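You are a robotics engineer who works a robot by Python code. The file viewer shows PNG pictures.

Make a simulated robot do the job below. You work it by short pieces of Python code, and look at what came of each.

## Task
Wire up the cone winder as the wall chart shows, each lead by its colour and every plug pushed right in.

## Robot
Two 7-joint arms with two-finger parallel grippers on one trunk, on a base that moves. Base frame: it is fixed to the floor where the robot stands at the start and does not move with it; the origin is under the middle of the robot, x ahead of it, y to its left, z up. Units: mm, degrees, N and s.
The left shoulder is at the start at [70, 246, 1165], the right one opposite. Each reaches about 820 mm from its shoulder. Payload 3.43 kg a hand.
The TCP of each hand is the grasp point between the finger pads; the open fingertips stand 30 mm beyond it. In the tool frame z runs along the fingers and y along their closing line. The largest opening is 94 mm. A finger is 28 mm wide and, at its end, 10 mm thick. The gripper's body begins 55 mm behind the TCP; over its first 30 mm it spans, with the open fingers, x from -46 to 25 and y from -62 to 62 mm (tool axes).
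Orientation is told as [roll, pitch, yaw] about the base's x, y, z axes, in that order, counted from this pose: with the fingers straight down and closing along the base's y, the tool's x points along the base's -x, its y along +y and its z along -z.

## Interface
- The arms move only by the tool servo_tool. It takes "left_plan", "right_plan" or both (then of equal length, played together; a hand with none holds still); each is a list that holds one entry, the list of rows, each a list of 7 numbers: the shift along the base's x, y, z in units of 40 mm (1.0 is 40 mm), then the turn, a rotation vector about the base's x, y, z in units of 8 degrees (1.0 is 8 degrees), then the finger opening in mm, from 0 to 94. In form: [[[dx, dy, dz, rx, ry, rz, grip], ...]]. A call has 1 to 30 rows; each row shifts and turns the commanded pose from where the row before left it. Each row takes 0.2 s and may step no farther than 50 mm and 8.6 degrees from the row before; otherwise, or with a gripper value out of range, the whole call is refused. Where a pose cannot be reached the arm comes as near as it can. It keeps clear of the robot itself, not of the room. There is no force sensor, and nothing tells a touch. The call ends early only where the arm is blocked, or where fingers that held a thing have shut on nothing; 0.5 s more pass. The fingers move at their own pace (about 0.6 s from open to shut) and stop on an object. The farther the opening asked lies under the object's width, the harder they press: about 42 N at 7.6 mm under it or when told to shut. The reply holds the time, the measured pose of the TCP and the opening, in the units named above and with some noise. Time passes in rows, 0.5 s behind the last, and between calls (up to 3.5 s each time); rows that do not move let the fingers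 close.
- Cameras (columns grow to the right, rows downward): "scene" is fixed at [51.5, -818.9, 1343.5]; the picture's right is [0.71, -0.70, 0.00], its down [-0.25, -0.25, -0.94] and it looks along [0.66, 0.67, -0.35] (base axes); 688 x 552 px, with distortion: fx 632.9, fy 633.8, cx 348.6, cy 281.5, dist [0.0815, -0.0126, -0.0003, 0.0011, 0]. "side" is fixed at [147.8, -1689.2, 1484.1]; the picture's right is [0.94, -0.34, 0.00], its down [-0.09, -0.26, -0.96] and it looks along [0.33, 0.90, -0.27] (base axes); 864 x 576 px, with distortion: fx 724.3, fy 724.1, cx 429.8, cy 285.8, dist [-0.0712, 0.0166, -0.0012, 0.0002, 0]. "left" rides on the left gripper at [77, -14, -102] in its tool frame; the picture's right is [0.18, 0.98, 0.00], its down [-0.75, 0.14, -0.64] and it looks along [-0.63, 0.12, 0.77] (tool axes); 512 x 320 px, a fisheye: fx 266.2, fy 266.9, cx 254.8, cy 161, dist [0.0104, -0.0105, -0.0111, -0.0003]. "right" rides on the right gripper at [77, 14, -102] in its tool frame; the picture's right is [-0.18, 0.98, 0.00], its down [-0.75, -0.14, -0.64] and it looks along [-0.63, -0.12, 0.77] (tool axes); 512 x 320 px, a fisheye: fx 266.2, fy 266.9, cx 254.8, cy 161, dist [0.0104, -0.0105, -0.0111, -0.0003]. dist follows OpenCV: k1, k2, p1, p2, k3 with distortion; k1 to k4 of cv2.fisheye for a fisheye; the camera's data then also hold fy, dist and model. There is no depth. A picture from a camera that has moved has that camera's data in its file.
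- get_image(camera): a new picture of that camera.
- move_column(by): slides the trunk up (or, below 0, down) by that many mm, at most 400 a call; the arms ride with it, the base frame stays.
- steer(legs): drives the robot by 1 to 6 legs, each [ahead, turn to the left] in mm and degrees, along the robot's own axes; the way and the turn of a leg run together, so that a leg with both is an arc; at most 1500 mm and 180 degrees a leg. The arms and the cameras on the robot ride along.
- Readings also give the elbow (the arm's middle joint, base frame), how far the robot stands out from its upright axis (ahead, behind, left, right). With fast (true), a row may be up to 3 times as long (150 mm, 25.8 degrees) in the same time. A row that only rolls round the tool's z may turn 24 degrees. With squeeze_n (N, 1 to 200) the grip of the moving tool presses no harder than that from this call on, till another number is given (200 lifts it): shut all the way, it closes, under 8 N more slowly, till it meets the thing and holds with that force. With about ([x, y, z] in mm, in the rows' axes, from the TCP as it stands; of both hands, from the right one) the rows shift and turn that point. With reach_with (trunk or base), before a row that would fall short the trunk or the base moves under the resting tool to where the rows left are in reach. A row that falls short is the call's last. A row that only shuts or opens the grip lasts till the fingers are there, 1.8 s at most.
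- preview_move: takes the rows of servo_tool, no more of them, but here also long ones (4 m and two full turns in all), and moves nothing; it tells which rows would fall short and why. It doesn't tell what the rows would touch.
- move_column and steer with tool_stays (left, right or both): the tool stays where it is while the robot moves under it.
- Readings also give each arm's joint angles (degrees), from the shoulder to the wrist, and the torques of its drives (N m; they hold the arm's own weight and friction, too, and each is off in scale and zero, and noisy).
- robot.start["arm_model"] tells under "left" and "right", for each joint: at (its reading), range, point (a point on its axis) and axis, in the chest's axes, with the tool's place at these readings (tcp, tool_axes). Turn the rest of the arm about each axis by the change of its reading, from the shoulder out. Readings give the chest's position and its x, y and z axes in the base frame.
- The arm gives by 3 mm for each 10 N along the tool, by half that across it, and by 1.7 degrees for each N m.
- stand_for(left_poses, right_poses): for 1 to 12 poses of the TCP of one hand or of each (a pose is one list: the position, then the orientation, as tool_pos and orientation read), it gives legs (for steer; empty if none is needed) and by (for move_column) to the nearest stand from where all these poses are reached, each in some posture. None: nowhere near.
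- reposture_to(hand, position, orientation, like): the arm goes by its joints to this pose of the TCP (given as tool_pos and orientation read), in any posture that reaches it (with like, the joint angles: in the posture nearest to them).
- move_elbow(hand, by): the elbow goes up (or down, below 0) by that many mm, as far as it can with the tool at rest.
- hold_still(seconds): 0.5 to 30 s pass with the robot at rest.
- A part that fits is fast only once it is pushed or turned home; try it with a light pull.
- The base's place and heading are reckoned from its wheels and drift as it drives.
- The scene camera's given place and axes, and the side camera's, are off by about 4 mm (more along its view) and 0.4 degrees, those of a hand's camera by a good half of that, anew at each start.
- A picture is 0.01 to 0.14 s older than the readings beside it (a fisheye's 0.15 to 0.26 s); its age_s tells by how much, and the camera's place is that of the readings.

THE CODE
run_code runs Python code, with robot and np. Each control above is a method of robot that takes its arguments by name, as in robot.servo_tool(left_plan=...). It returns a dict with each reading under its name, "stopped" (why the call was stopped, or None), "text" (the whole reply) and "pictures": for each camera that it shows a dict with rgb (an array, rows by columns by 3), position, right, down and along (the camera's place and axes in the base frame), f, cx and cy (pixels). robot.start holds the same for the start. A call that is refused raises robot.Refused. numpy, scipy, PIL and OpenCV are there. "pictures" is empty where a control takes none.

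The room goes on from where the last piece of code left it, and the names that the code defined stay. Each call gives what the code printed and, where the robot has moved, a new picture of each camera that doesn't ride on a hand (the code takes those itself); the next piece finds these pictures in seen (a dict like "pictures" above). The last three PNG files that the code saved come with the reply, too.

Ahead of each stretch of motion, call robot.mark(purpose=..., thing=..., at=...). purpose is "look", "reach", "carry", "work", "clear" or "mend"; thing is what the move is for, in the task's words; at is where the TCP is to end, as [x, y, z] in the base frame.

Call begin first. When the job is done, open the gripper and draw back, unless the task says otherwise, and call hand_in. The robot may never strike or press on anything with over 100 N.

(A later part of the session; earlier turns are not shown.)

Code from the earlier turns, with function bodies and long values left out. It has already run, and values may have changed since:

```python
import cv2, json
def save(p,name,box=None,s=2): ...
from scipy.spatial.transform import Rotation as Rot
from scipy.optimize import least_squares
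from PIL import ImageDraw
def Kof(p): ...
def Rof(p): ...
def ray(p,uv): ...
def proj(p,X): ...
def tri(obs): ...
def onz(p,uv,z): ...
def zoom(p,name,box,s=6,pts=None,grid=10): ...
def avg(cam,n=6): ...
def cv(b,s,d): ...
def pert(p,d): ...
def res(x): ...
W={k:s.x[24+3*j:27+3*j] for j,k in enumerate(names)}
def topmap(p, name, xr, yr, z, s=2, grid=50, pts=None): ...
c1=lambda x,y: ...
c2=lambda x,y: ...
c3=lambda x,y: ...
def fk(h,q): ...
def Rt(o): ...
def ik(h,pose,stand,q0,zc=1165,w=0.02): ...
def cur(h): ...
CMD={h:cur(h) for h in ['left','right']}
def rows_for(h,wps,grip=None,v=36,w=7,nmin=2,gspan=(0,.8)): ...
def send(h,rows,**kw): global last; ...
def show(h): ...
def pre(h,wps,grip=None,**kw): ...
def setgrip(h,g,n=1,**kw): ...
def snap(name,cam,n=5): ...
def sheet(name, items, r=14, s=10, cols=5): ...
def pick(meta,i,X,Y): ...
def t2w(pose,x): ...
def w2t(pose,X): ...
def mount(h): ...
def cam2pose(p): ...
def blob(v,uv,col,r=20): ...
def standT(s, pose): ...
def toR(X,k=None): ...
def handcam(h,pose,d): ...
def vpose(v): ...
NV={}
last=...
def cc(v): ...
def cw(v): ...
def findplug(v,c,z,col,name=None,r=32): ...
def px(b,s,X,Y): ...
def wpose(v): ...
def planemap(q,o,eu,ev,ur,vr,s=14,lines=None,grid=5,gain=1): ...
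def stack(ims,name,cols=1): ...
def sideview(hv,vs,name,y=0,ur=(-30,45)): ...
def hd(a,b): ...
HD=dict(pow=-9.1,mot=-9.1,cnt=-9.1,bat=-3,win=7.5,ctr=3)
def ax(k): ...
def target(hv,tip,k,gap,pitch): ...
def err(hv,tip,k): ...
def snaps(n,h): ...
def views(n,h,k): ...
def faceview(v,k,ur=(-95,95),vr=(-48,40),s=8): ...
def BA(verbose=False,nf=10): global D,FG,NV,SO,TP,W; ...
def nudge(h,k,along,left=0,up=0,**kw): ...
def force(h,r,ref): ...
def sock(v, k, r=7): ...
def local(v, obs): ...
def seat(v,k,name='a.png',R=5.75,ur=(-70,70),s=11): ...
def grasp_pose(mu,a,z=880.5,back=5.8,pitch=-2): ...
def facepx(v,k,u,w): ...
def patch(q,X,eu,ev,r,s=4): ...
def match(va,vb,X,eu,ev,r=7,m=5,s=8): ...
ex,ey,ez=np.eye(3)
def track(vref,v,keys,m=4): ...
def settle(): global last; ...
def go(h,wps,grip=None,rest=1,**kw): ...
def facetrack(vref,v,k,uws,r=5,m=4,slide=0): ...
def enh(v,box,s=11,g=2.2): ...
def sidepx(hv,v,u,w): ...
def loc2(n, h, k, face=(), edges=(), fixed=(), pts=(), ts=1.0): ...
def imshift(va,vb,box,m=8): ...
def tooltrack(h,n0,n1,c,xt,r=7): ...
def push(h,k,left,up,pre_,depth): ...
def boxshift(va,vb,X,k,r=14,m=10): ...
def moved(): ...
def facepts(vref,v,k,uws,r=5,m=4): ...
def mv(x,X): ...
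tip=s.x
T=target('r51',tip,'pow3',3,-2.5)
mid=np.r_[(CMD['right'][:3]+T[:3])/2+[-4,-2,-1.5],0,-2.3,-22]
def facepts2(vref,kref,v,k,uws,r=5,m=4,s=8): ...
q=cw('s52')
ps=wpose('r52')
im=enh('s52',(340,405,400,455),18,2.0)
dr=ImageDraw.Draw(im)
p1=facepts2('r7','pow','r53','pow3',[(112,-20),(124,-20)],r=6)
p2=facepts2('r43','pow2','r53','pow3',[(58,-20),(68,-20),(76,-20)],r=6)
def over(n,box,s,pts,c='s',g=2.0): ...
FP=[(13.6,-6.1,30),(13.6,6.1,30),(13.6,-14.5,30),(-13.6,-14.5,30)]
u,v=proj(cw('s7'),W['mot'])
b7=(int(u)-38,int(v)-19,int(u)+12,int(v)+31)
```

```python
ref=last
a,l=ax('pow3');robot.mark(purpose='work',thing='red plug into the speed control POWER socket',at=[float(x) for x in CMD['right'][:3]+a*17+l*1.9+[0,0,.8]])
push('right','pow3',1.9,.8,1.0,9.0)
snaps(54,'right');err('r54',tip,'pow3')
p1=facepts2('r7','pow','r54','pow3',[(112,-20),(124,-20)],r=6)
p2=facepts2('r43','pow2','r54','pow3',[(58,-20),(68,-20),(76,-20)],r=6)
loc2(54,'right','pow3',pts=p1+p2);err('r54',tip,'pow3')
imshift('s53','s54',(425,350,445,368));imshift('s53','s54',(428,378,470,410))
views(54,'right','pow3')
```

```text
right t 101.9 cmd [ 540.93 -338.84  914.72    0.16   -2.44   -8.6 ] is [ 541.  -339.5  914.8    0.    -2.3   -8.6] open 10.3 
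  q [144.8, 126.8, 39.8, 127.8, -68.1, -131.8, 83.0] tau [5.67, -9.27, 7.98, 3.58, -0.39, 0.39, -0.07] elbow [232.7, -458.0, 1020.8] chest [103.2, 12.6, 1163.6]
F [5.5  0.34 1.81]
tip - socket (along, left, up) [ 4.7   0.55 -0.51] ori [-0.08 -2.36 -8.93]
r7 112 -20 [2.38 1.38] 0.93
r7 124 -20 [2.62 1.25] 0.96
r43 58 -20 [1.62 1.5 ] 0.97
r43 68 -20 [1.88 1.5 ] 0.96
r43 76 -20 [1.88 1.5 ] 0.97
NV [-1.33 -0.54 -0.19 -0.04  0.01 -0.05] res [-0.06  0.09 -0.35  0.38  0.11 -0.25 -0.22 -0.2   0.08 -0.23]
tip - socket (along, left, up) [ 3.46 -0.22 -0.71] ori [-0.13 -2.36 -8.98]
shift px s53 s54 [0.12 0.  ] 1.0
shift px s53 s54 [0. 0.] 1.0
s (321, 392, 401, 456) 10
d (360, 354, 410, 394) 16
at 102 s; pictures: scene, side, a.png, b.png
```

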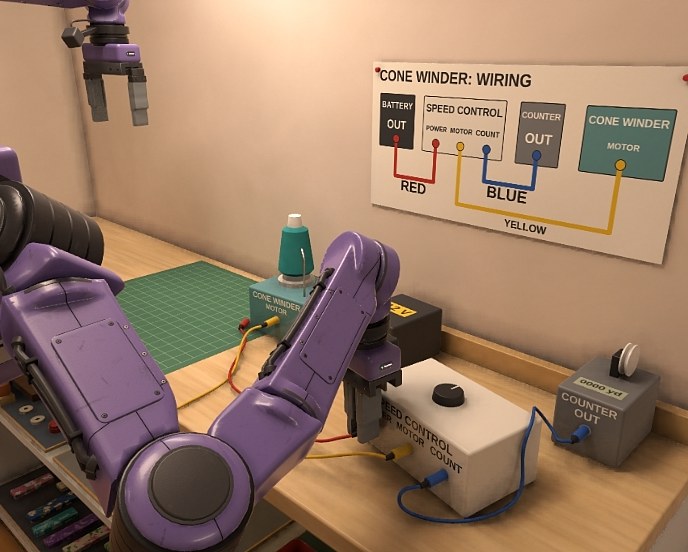

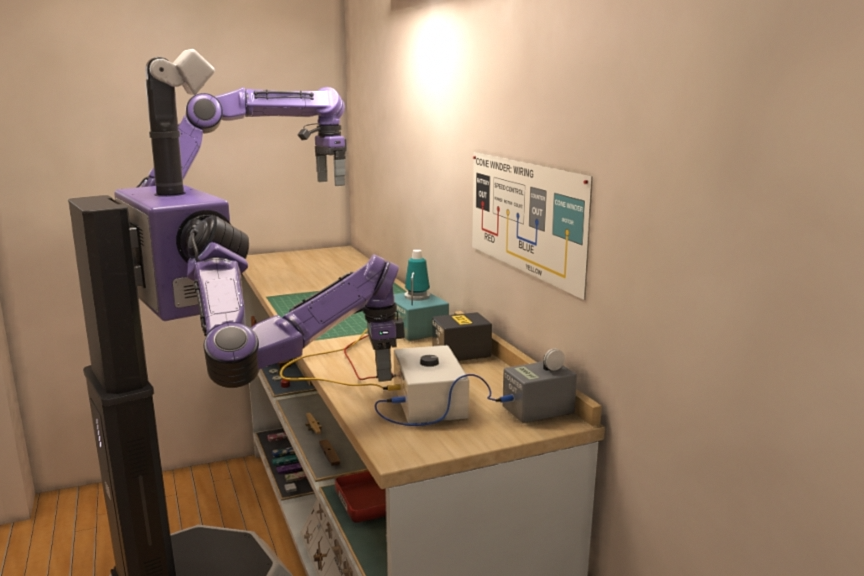

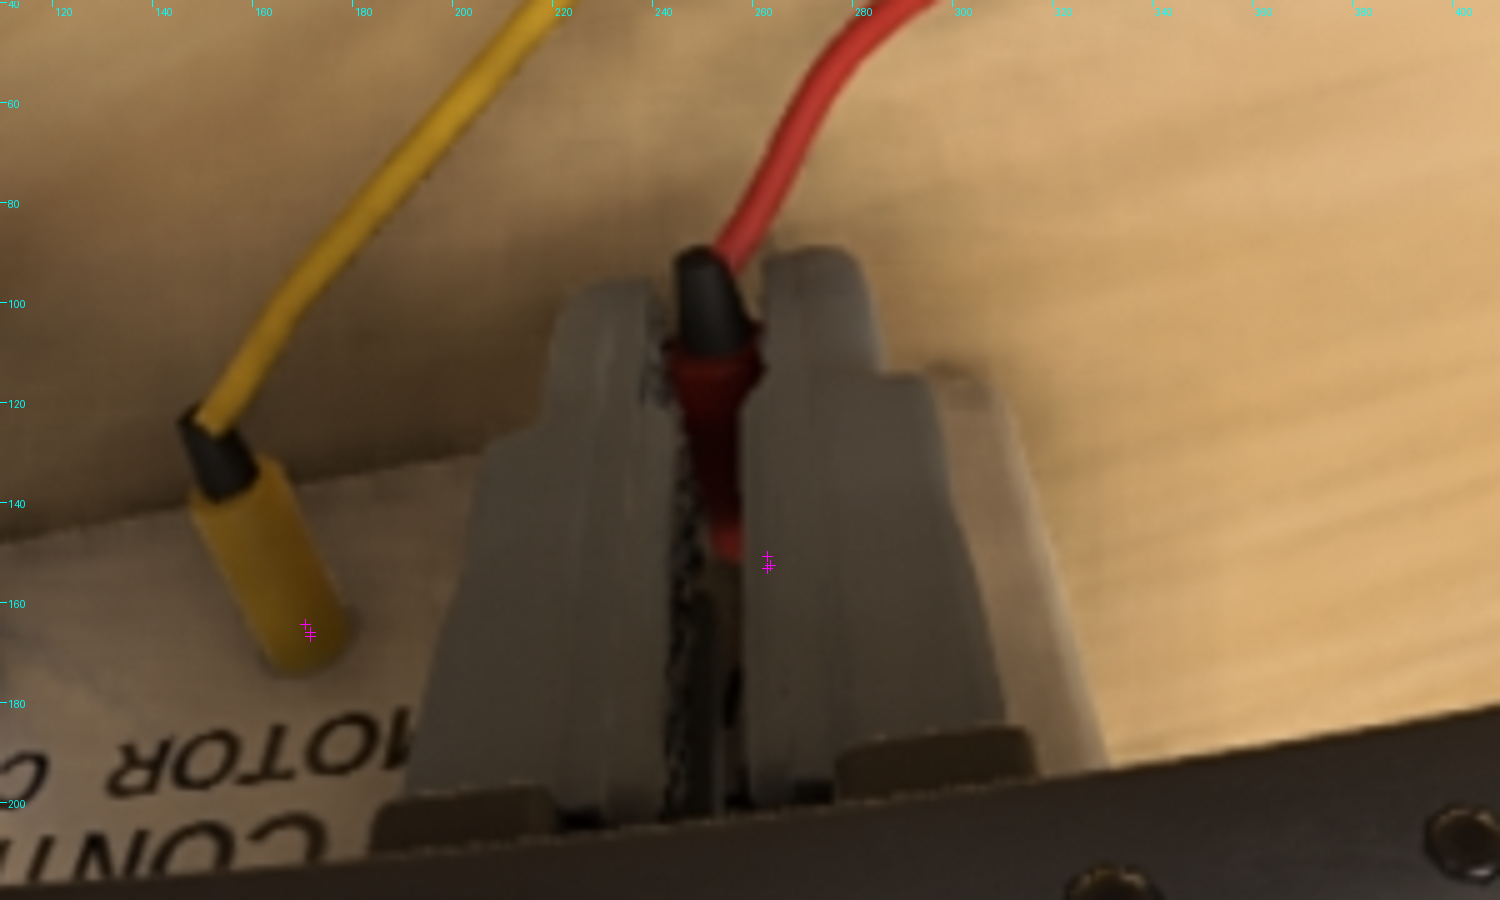

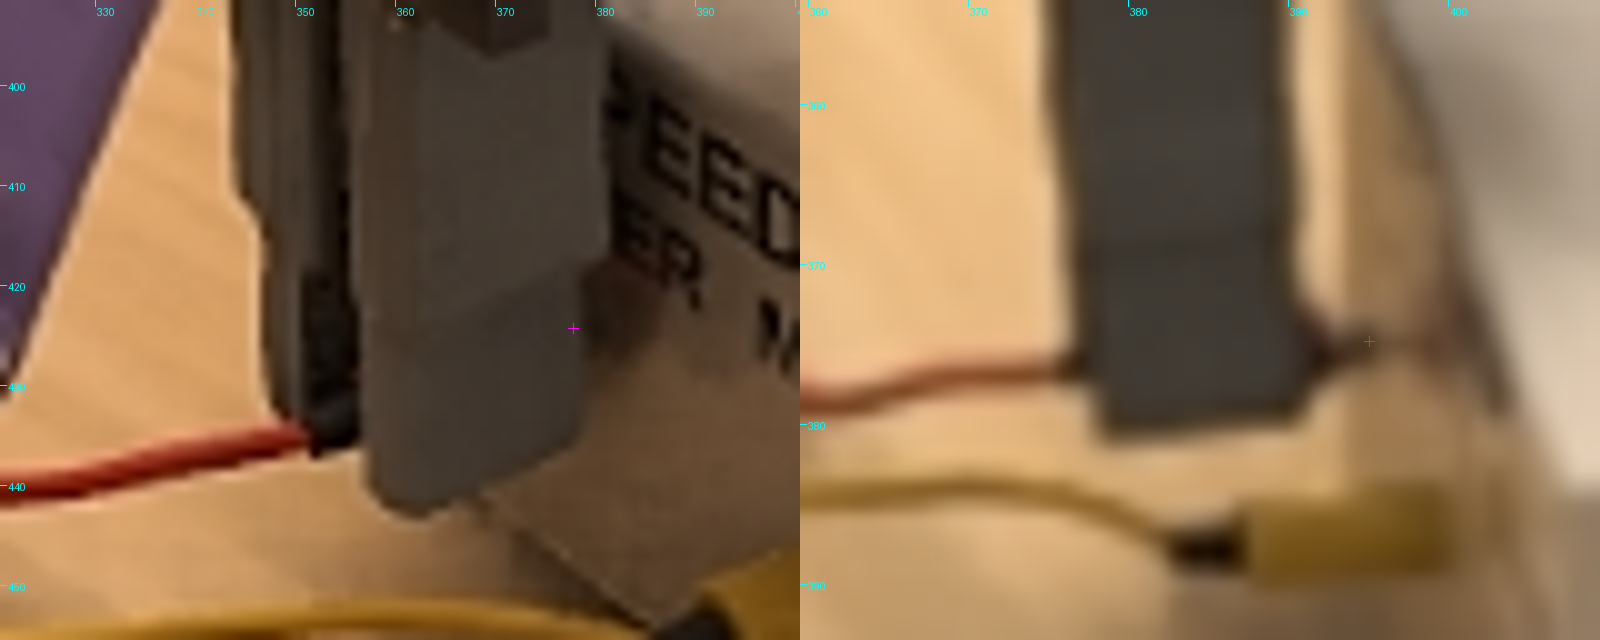

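```python
nudge('right','pow3',8.8,0,.2,v=4,rest=2);print('F',force('right',last,ref))
snaps(55,'right');err('r55',tip,'pow3')
p2=facepts2('r43','pow2','r55','pow3',[(58,-20),(68,-20),(76,-20)],r=6,m=6)
loc2(55,'right','pow3',pts=p2);err('r55',tip,'pow3')
imshift('s53','s55',(425,350,445,368));imshift('s53','s55',(428,378,470,410));imshift('r54','r55',(240,85,265,150))
views(55,'right','pow3')
```

```text
right t 103.3 cmd [ 549.63 -340.19  914.92    0.16   -2.44   -8.6 ] is [ 548.9 -339.1  915.1    0.3   -2.4   -8.4] open 10.3 
  q [146.2, 125.3, 38.4, 126.1, -68.2, -130.6, 82.2] tau [5.59, -9.01, 8.57, 2.53, -1.1, -0.43, 0.05] elbow [238.6, -459.7, 1029.1] chest [104.2, 13.3, 1163.5]
F [ 3.96 -4.01  2.39]
tip - socket (along, left, up) [13.04  3.04  0.03] ori [ 0.21 -2.47 -8.62]
r43 58 -20 [6.  4.5] 0.92
r43 68 -20 [6.   4.25] 0.93
r43 76 -20 [6.   3.88] 0.9
NV [-3.52 -2.71 -0.76  0.    0.02 -0.12] res [-1.12 -0.89 -0.23 -0.32  0.21  0.58]
tip - socket (along, left, up) [ 9.95 -0.22 -0.74] ori [ 0.21 -2.45 -8.74]
shift px s53 s55 [ 4.62 -1.  ] 0.99
shift px s53 s55 [ 1.88 -1.25] 0.99
shift px r54 r55 [0. 0.] 0.97
s (321, 392, 401, 456) 10
d (360, 354, 410, 394) 16
at 103 s; pictures: scene, side, a.png, b.png
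```

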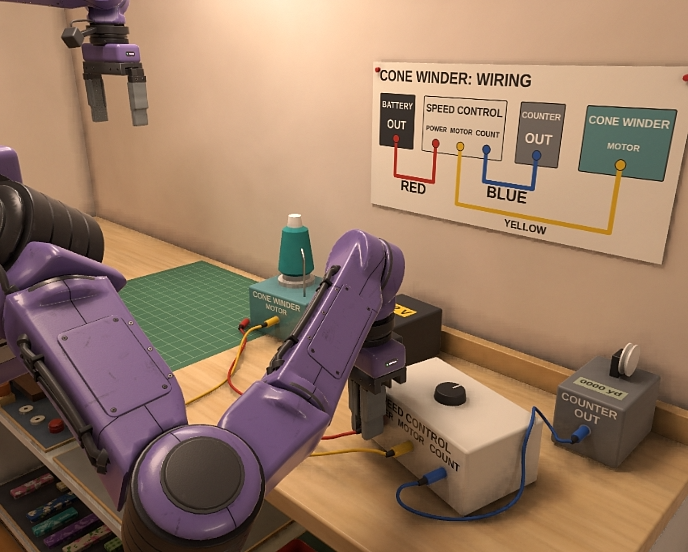

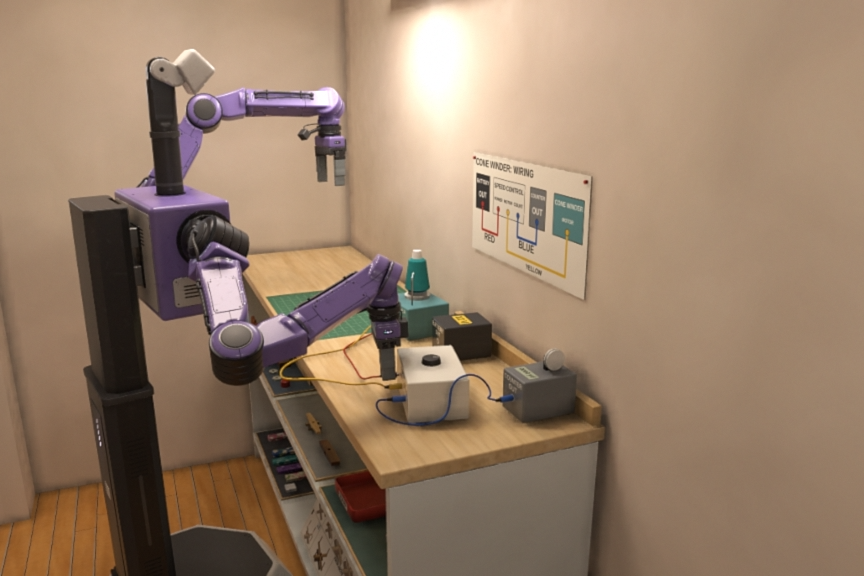

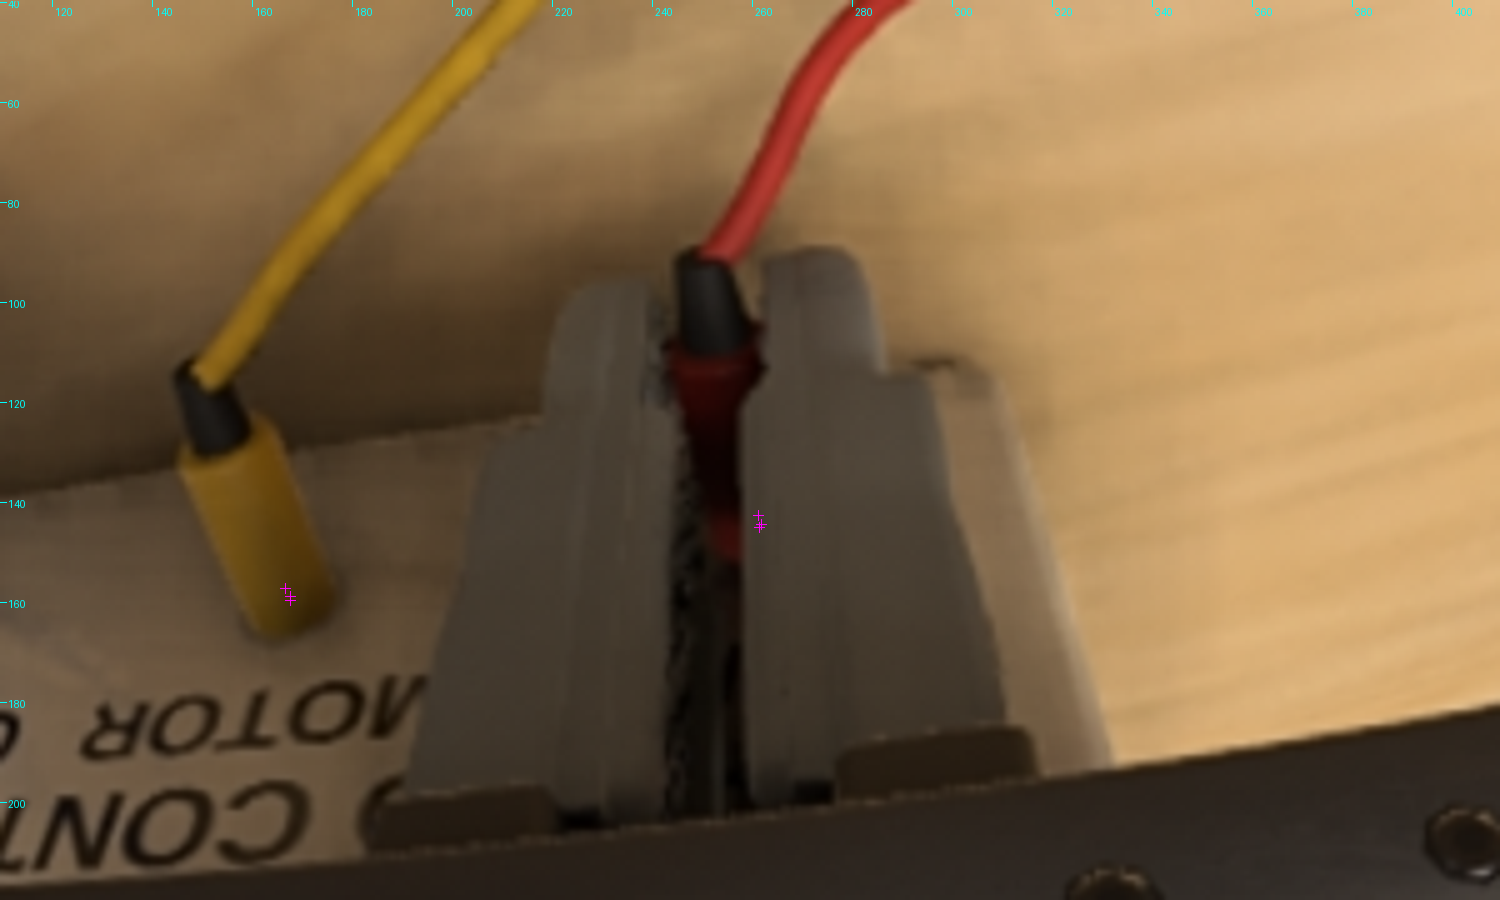

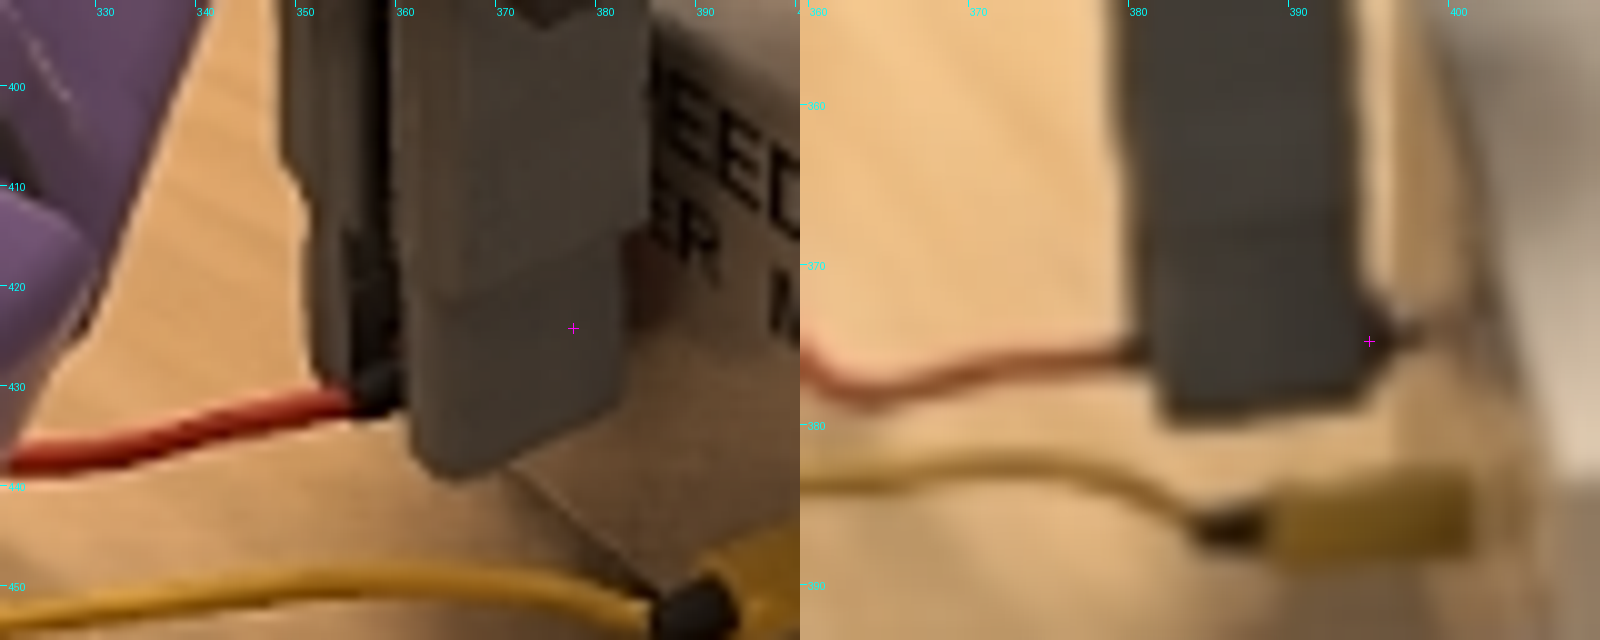

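```python
def fitbox(n,name,base='53',old='3',extra=()):
    q=cw('s'+base);qd=cw('d'+base);c0=W['mot'+old].copy();a,l=ax('mot'+old)
    def mv(x,X): return Rot.from_euler('z',x[2],degrees=True).apply(X-c0)+c0+[x[0],x[1],0]
    obs=[]
    for X,r in [(W['sBL'],9),(W['sFR'],10),(W['sFRb'],8),(c0+a*59+[0,0,55],20),(W['cnt'+old]+[0,0,20],12),(W['mot'+old]+[0,0,24]-l*12,12)]:
        u,v=proj(q,X);obs.append((q,X,imshift('s'+base,'s'+str(n),(int(u-r),int(v-r),int(u+r),int(v+r)),m=14)))
    for X,r in [(W['sBL'],6),(c0+a*59+[0,0,55],12)]:
        u,v=proj(qd,X);obs.append((qd,X,imshift('d'+base,'d'+str(n),(int(u-r),int(v-r),int(u+r),int(v+r)),m=10)))
    s=least_squares(lambda x:np.concatenate([proj(c,mv(x,X))-proj(c,X)-d for c,X,d in obs]),np.zeros(3),loss='soft_l1',f_scale=.3);print(s.x,np.round(s.fun,2))
    for kk in ['pow','mot','cnt']:
        W[kk+name]=mv(s.x,W[kk+old]);HD[kk+name]=HD[kk+old]+s.x[2];print(W[kk+name],HD[kk+name])
fitbox(55,'4')
NV.pop('r55');err('r55',tip,'pow4')
p2=facepts2('r43','pow2','r55','pow4',[(50,-20),(58,-20),(68,-20),(76,-20)],r=6,m=6)+facepts2('r7','pow','r55','pow4',[(112,-20),(124,-20)],r=6,m=6)
loc2(55,'right','pow4',pts=p2);err('r55',tip,'pow4')
stack([faceview('r55','pow4',(-45,140),s=7),faceview('r54','pow3',(-45,140),s=7)],'c.png')
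```

```text
shift px s53 s55 [ 4.5  -1.12] 0.99
shift px s53 s55 [-1.5  -1.62] 0.99
shift px s53 s55 [-1.75 -1.88] 0.93
shift px s53 s55 [ 1.88 -1.25] 0.99
shift px s53 s55 [-1.25 -2.12] 0.87
shift px s53 s55 [ 0.12 -2.38] 0.86
shift px d53 d55 [ 3.38 -0.12] 0.97
shift px d53 d55 [ 2.   -0.25] 1.0
[ 4.43  2.49 -2.07] [-0.03  0.07 -0.29 -0.13 -0.09 -0.08 -0.1  -0.04  0.45  0.11  0.38  0.1   0.06  0.07 -0.17 -0.08]
[ 569.79 -345.4   889.77] -10.8893365821114
[ 558.52 -404.45  889.77] -10.8893365821114
[ 547.25 -463.5   889.78] -10.8893365821114
tip - socket (along, left, up) [6.87 0.18 0.03] ori [ 0.21 -2.47 -8.62]
r43 50 -20 [0.25 0.5 ] 0.97
r43 58 -20 [0.25 0.5 ] 0.97
r43 68 -20 [0.12 0.5 ] 0.97
r43 76 -20 [0.12 0.38] 0.97
r7 112 -20 [-0.25 -0.12] 0.94
r7 124 -20 [-0.38 -0.25] 0.97
NV [-0.11 -0.17 -0.43 -0.06  0.01  0.11] res [-0.26 -0.31 -0.25 -0.37  0.13 -0.47  0.   -0.21  0.2   0.63  0.22  0.8 ]
tip - socket (along, left, up) [ 6.79  0.02 -0.4 ] ori [ 0.14 -2.46 -8.51]
at 103 s; pictures: c.png
```

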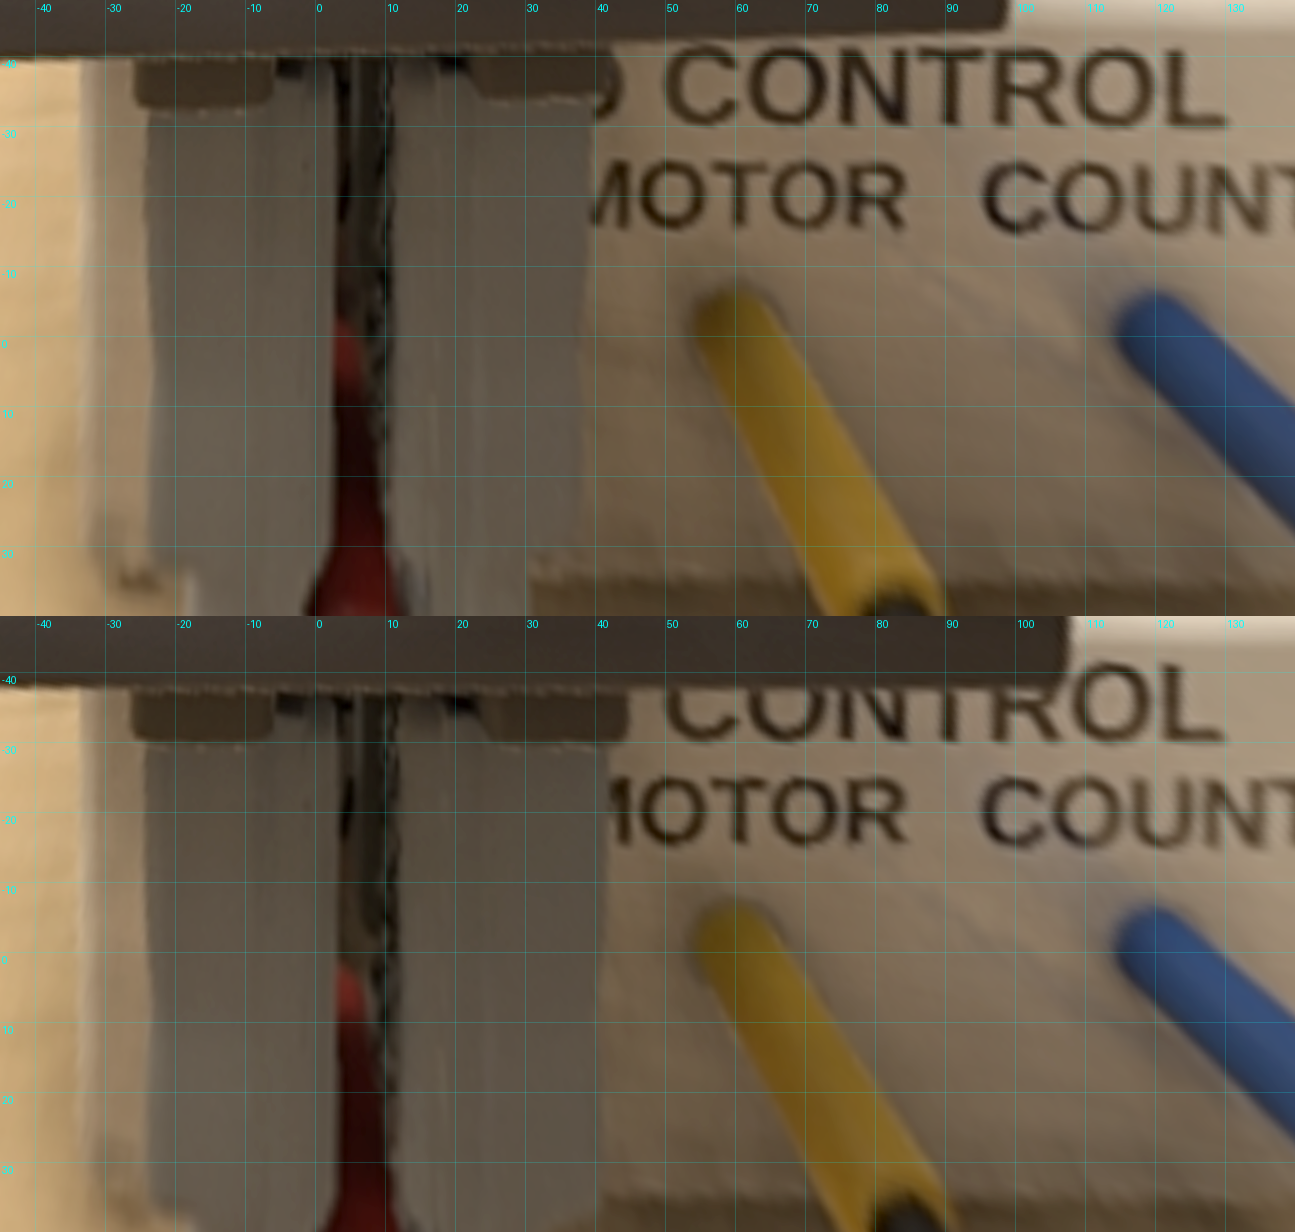

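```python
def turn_about(c,pt,dyaw):
    t=c.copy();P=t2w(c,pt);t[5]+=dyaw;t[:3]+=P-t2w(t,pt);return t
a,l=ax('pow4')
t1=turn_about(CMD['right'],[-22,0,26],-2.4);t1[:3]+=l*.8+[0,0,-1.4]
t2=t1.copy();t2[:3]+=a*4.6
robot.mark(purpose='work',thing='red plug into the speed control POWER socket',at=[float(x) for x in t2[:3]])
go('right',[t1,t2],v=3.5,w=3,rest=2);print('F',force('right',last,ref))
snaps(56,'right');fitbox(56,'5');err('r56',tip,'pow5')
p2=facepts2('r43','pow2','r56','pow5',[(50,-20),(58,-20),(68,-20),(76,-20)],r=6,m=6)+facepts2('r7','pow','r56','pow5',[(112,-20),(124,-20)],r=6,m=6)
loc2(56,'right','pow5',pts=p2);err('r56',tip,'pow5');imshift('r54','r56',(240,85,265,150))
views(56,'right','pow5')
stack([faceview('r56','pow5',(-45,140),s=7),faceview('r55','pow4',(-45,140),s=7)],'c.png')
```

```text
right t 104.8 cmd [ 554.46 -339.32  913.52    0.16   -2.44  -11.  ] is [ 553.8 -338.4  914.8    0.2   -2.3  -10.5] open 10.3 
  q [147.7, 124.7, 36.9, 125.0, -68.5, -130.3, 84.3] tau [5.5, -8.98, 8.13, 2.01, -1.19, -0.18, 0.02] elbow [243.9, -458.2, 1025.4] chest [103.4, 13.8, 1166.9]
F [ 6.94 -3.4  -0.6 ]
shift px s53 s56 [ 5.   -1.12] 0.99
shift px s53 s56 [-1.5  -1.75] 0.99
shift px s53 s56 [-1.88 -1.88] 0.92
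shift px s53 s56 [ 2.12 -1.25] 0.99
shift px s53 s56 [-1.25 -2.25] 0.86
shift px s53 s56 [ 0.38 -2.5 ] 0.84
shift px d53 d56 [3.75 0.  ] 0.97
shift px d53 d56 [ 2.12 -0.38] 0.99
[ 4.78  2.54 -2.28] [-0.01  0.04 -0.37 -0.06 -0.06 -0.14 -0.09 -0.08  0.45  0.15  0.26  0.1   0.02 -0.02 -0.12  0.06]
[ 570.36 -345.39  889.77] -11.099691634953675
[ 558.87 -404.4   889.77] -11.099691634953675
[ 547.39 -463.4   889.78] -11.099691634953675
tip - socket (along, left, up) [10.3   1.01 -0.41] ori [  0.19  -2.31 -10.79]
r43 50 -20 [1.38 0.38] 0.98
r43 58 -20 [1.38 0.38] 0.97
r43 68 -20 [1.25 0.38] 0.98
r43 76 -20 [1.25 0.38] 0.98
r7 112 -20 [ 1.12 -0.12] 0.94
r7 124 -20 [ 1.   -0.25] 0.96
NV [-0.54 -0.96 -0.04 -0.07  0.    0.07] res [-0.45 -0.17 -0.36 -0.23  0.11 -0.34  0.17 -0.38  0.09  0.53  0.2   0.7 ]
tip - socket (along, left, up) [ 9.95 -0.03 -0.45] ori [  0.12  -2.3  -10.72]
shift px r54 r56 [ 0.   -0.12] 0.97
s (324, 389, 404, 453) 10
d (363, 353, 413, 393) 16
at 105 s; pictures: scene, side, a.png, b.png, c.png
```

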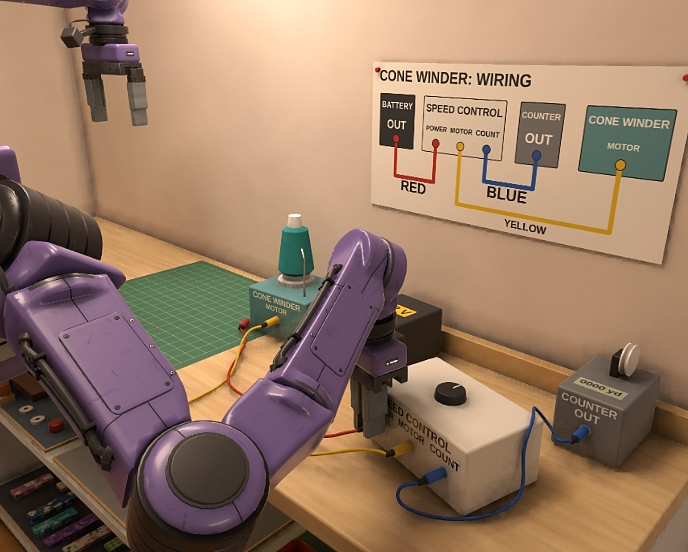

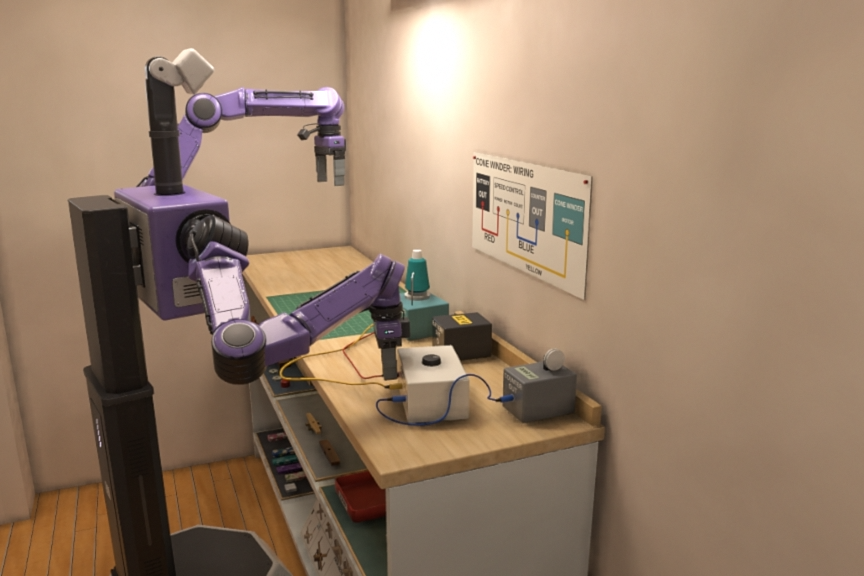

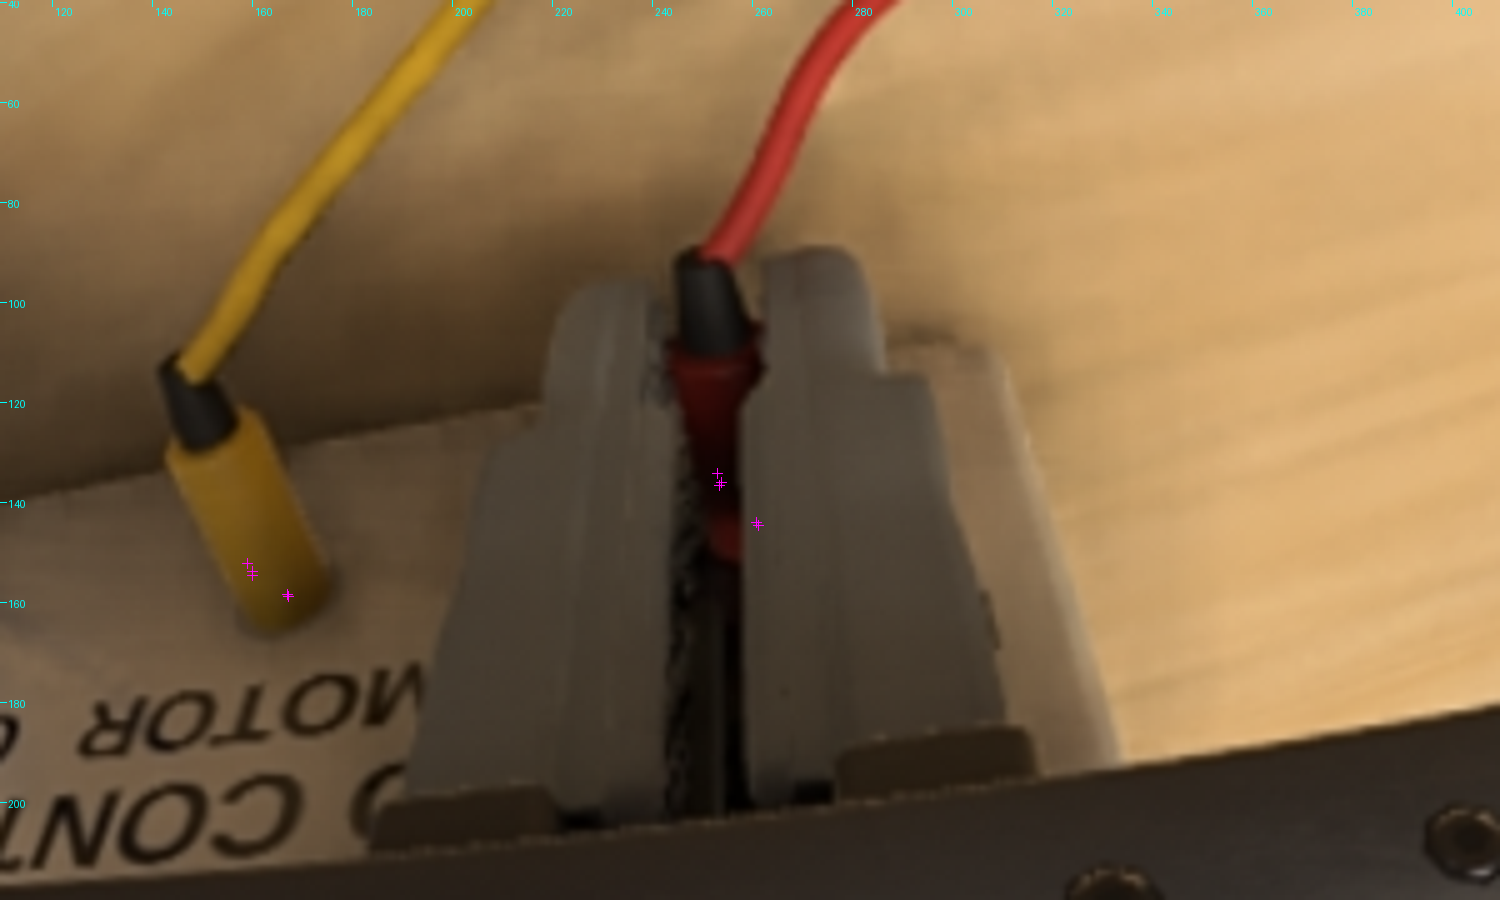

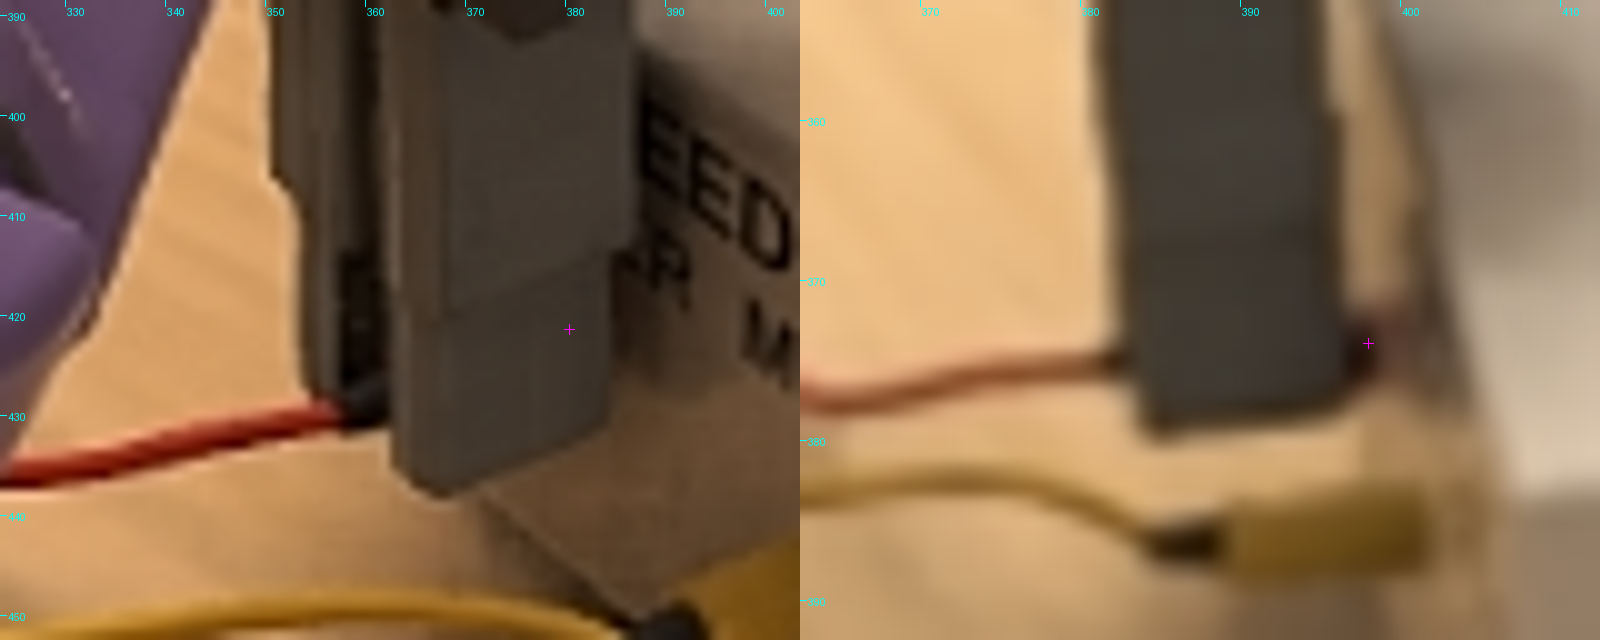

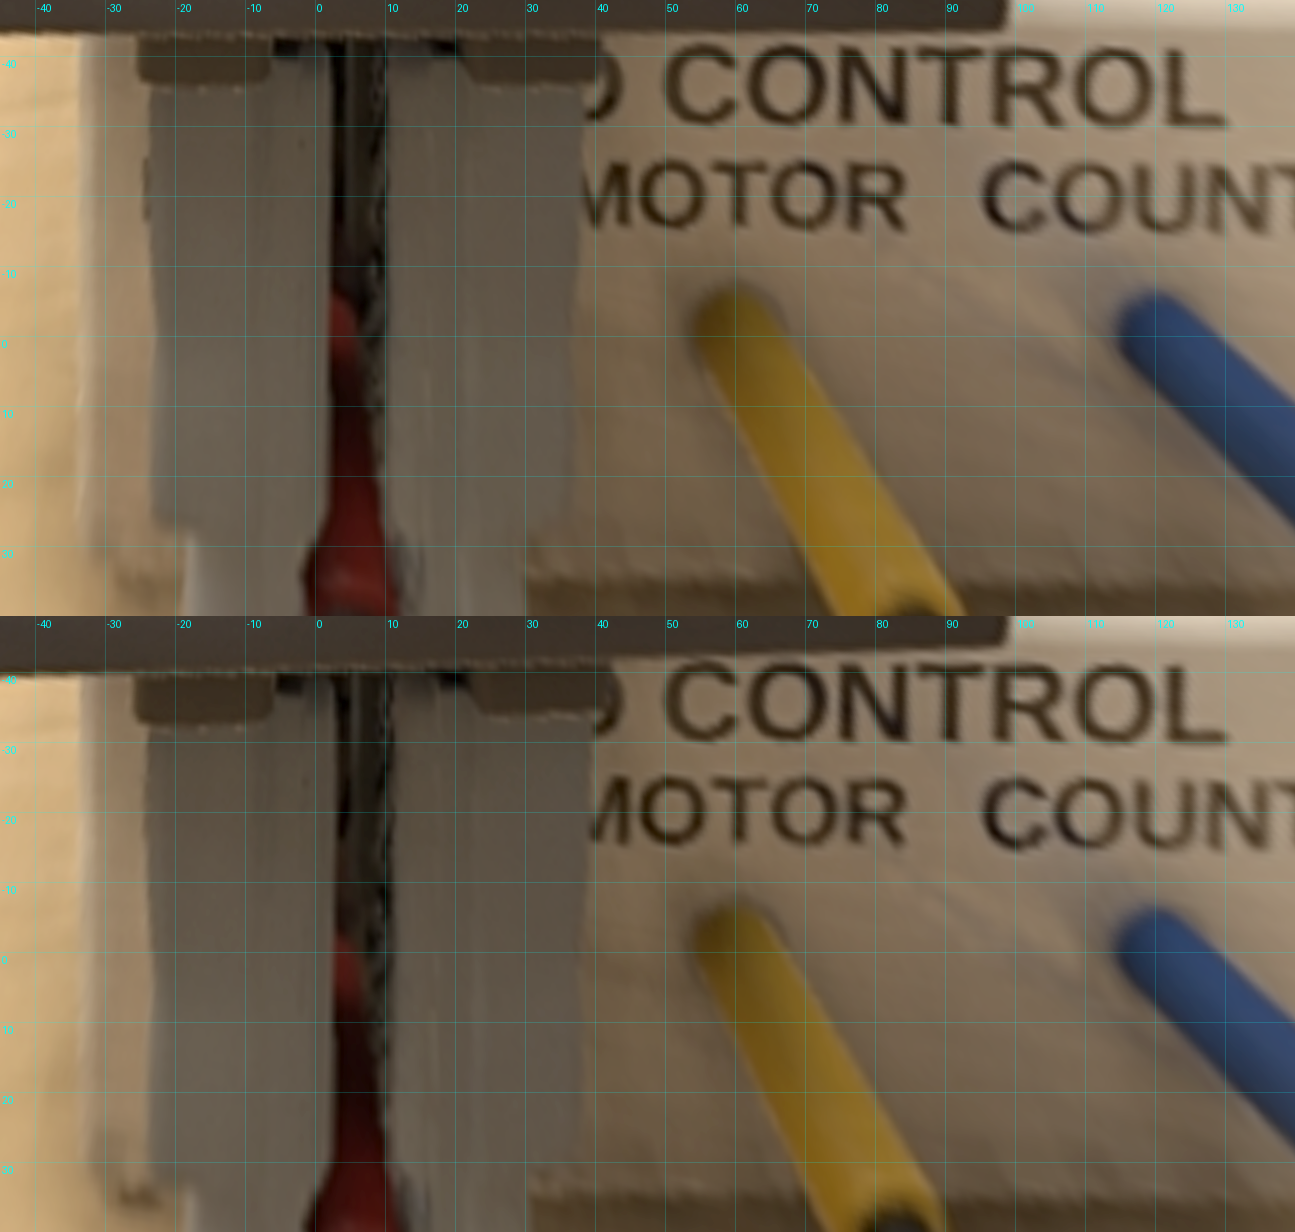

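```python
nudge('right','pow5',2.2,.3,-1.0,v=4,rest=2);print('F',force('right',last,ref))
snaps(57,'right');fitbox(57,'6');err('r57',tip,'pow6')
p2=facepts2('r43','pow2','r57','pow6',[(50,-20),(58,-20),(68,-20),(76,-20)],r=6,m=6)+facepts2('r7','pow','r57','pow6',[(112,-20),(124,-20)],r=6,m=6)
loc2(57,'right','pow6',pts=p2);err('r57',tip,'pow6');imshift('r54','r57',(240,85,265,150));imshift('r56','r57',(150,172,185,205));imshift('r56','r57',(302,104,330,150))
stack([faceview('r57','pow6',(-45,140),s=7),faceview('r56','pow5',(-45,140),s=7)],'c.png')
```

```text
right t 105.9 cmd [ 556.68 -339.45  912.52    0.16   -2.44  -11.  ] is [ 554.7 -338.5  913.     0.1   -2.4  -10.6] open 10.3 
  q [148.0, 124.3, 36.5, 124.7, -68.7, -130.0, 84.2] tau [5.3, -8.76, 7.63, 1.9, -1.09, -0.01, -0.03] elbow [248.5, -461.8, 1029.5] chest [102.9, 14.0, 1166.9]
F [ 7.81 -2.61 -2.28]
shift px s53 s57 [ 6.   -1.38] 0.99
shift px s53 s57 [-1.38 -1.88] 0.99
shift px s53 s57 [-2.   -2.12] 0.92
shift px s53 s57 [ 2.62 -1.5 ] 0.99
shift px s53 s57 [-1.12 -2.5 ] 0.85
shift px s53 s57 [ 0.62 -2.88] 0.83
shift px d53 d57 [4.38 0.  ] 0.97
shift px d53 d57 [ 2.5  -0.38] 0.99
[ 5.63  2.73 -2.65] [-0.06  0.15 -0.58 -0.17 -0.03 -0.15 -0.08 -0.    0.4   0.12  0.3   0.15  0.07  0.01 -0.1   0.04]
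[ 571.58 -345.28  889.77] -11.464603093241404
[ 559.72 -404.22  889.77] -11.464603093241404
[ 547.86 -463.15  889.78] -11.464603093241404
tip - socket (along, left, up) [10.69  0.11 -0.71] ori [  0.08  -2.47 -10.92]
r43 50 -20 [ 0.25 -0.12] 0.97
r43 58 -20 [ 0.25 -0.12] 0.97
r43 68 -20 [ 0.25 -0.12] 0.98
r43 76 -20 [ 0.25 -0.12] 0.97
r7 112 -20 [ 0.  -0.5] 0.94
r7 124 -20 [-0.12 -0.62] 0.96
NV [-0.07 -0.24  0.1  -0.06 -0.    0.06] res [-0.05 -0.14 -0.05 -0.18 -0.06 -0.22 -0.06 -0.26  0.06  0.38  0.11  0.57]
tip - socket (along, left, up) [10.67 -0.14 -0.61] ori [  0.02  -2.47 -10.86]
shift px r54 r57 [ 0.   -0.12] 0.97
shift px r56 r57 [-0.5 -1. ] 0.99
shift px r56 r57 [-0.5 -1.5] 0.99
at 106 s; pictures: scene, side, c.png
```

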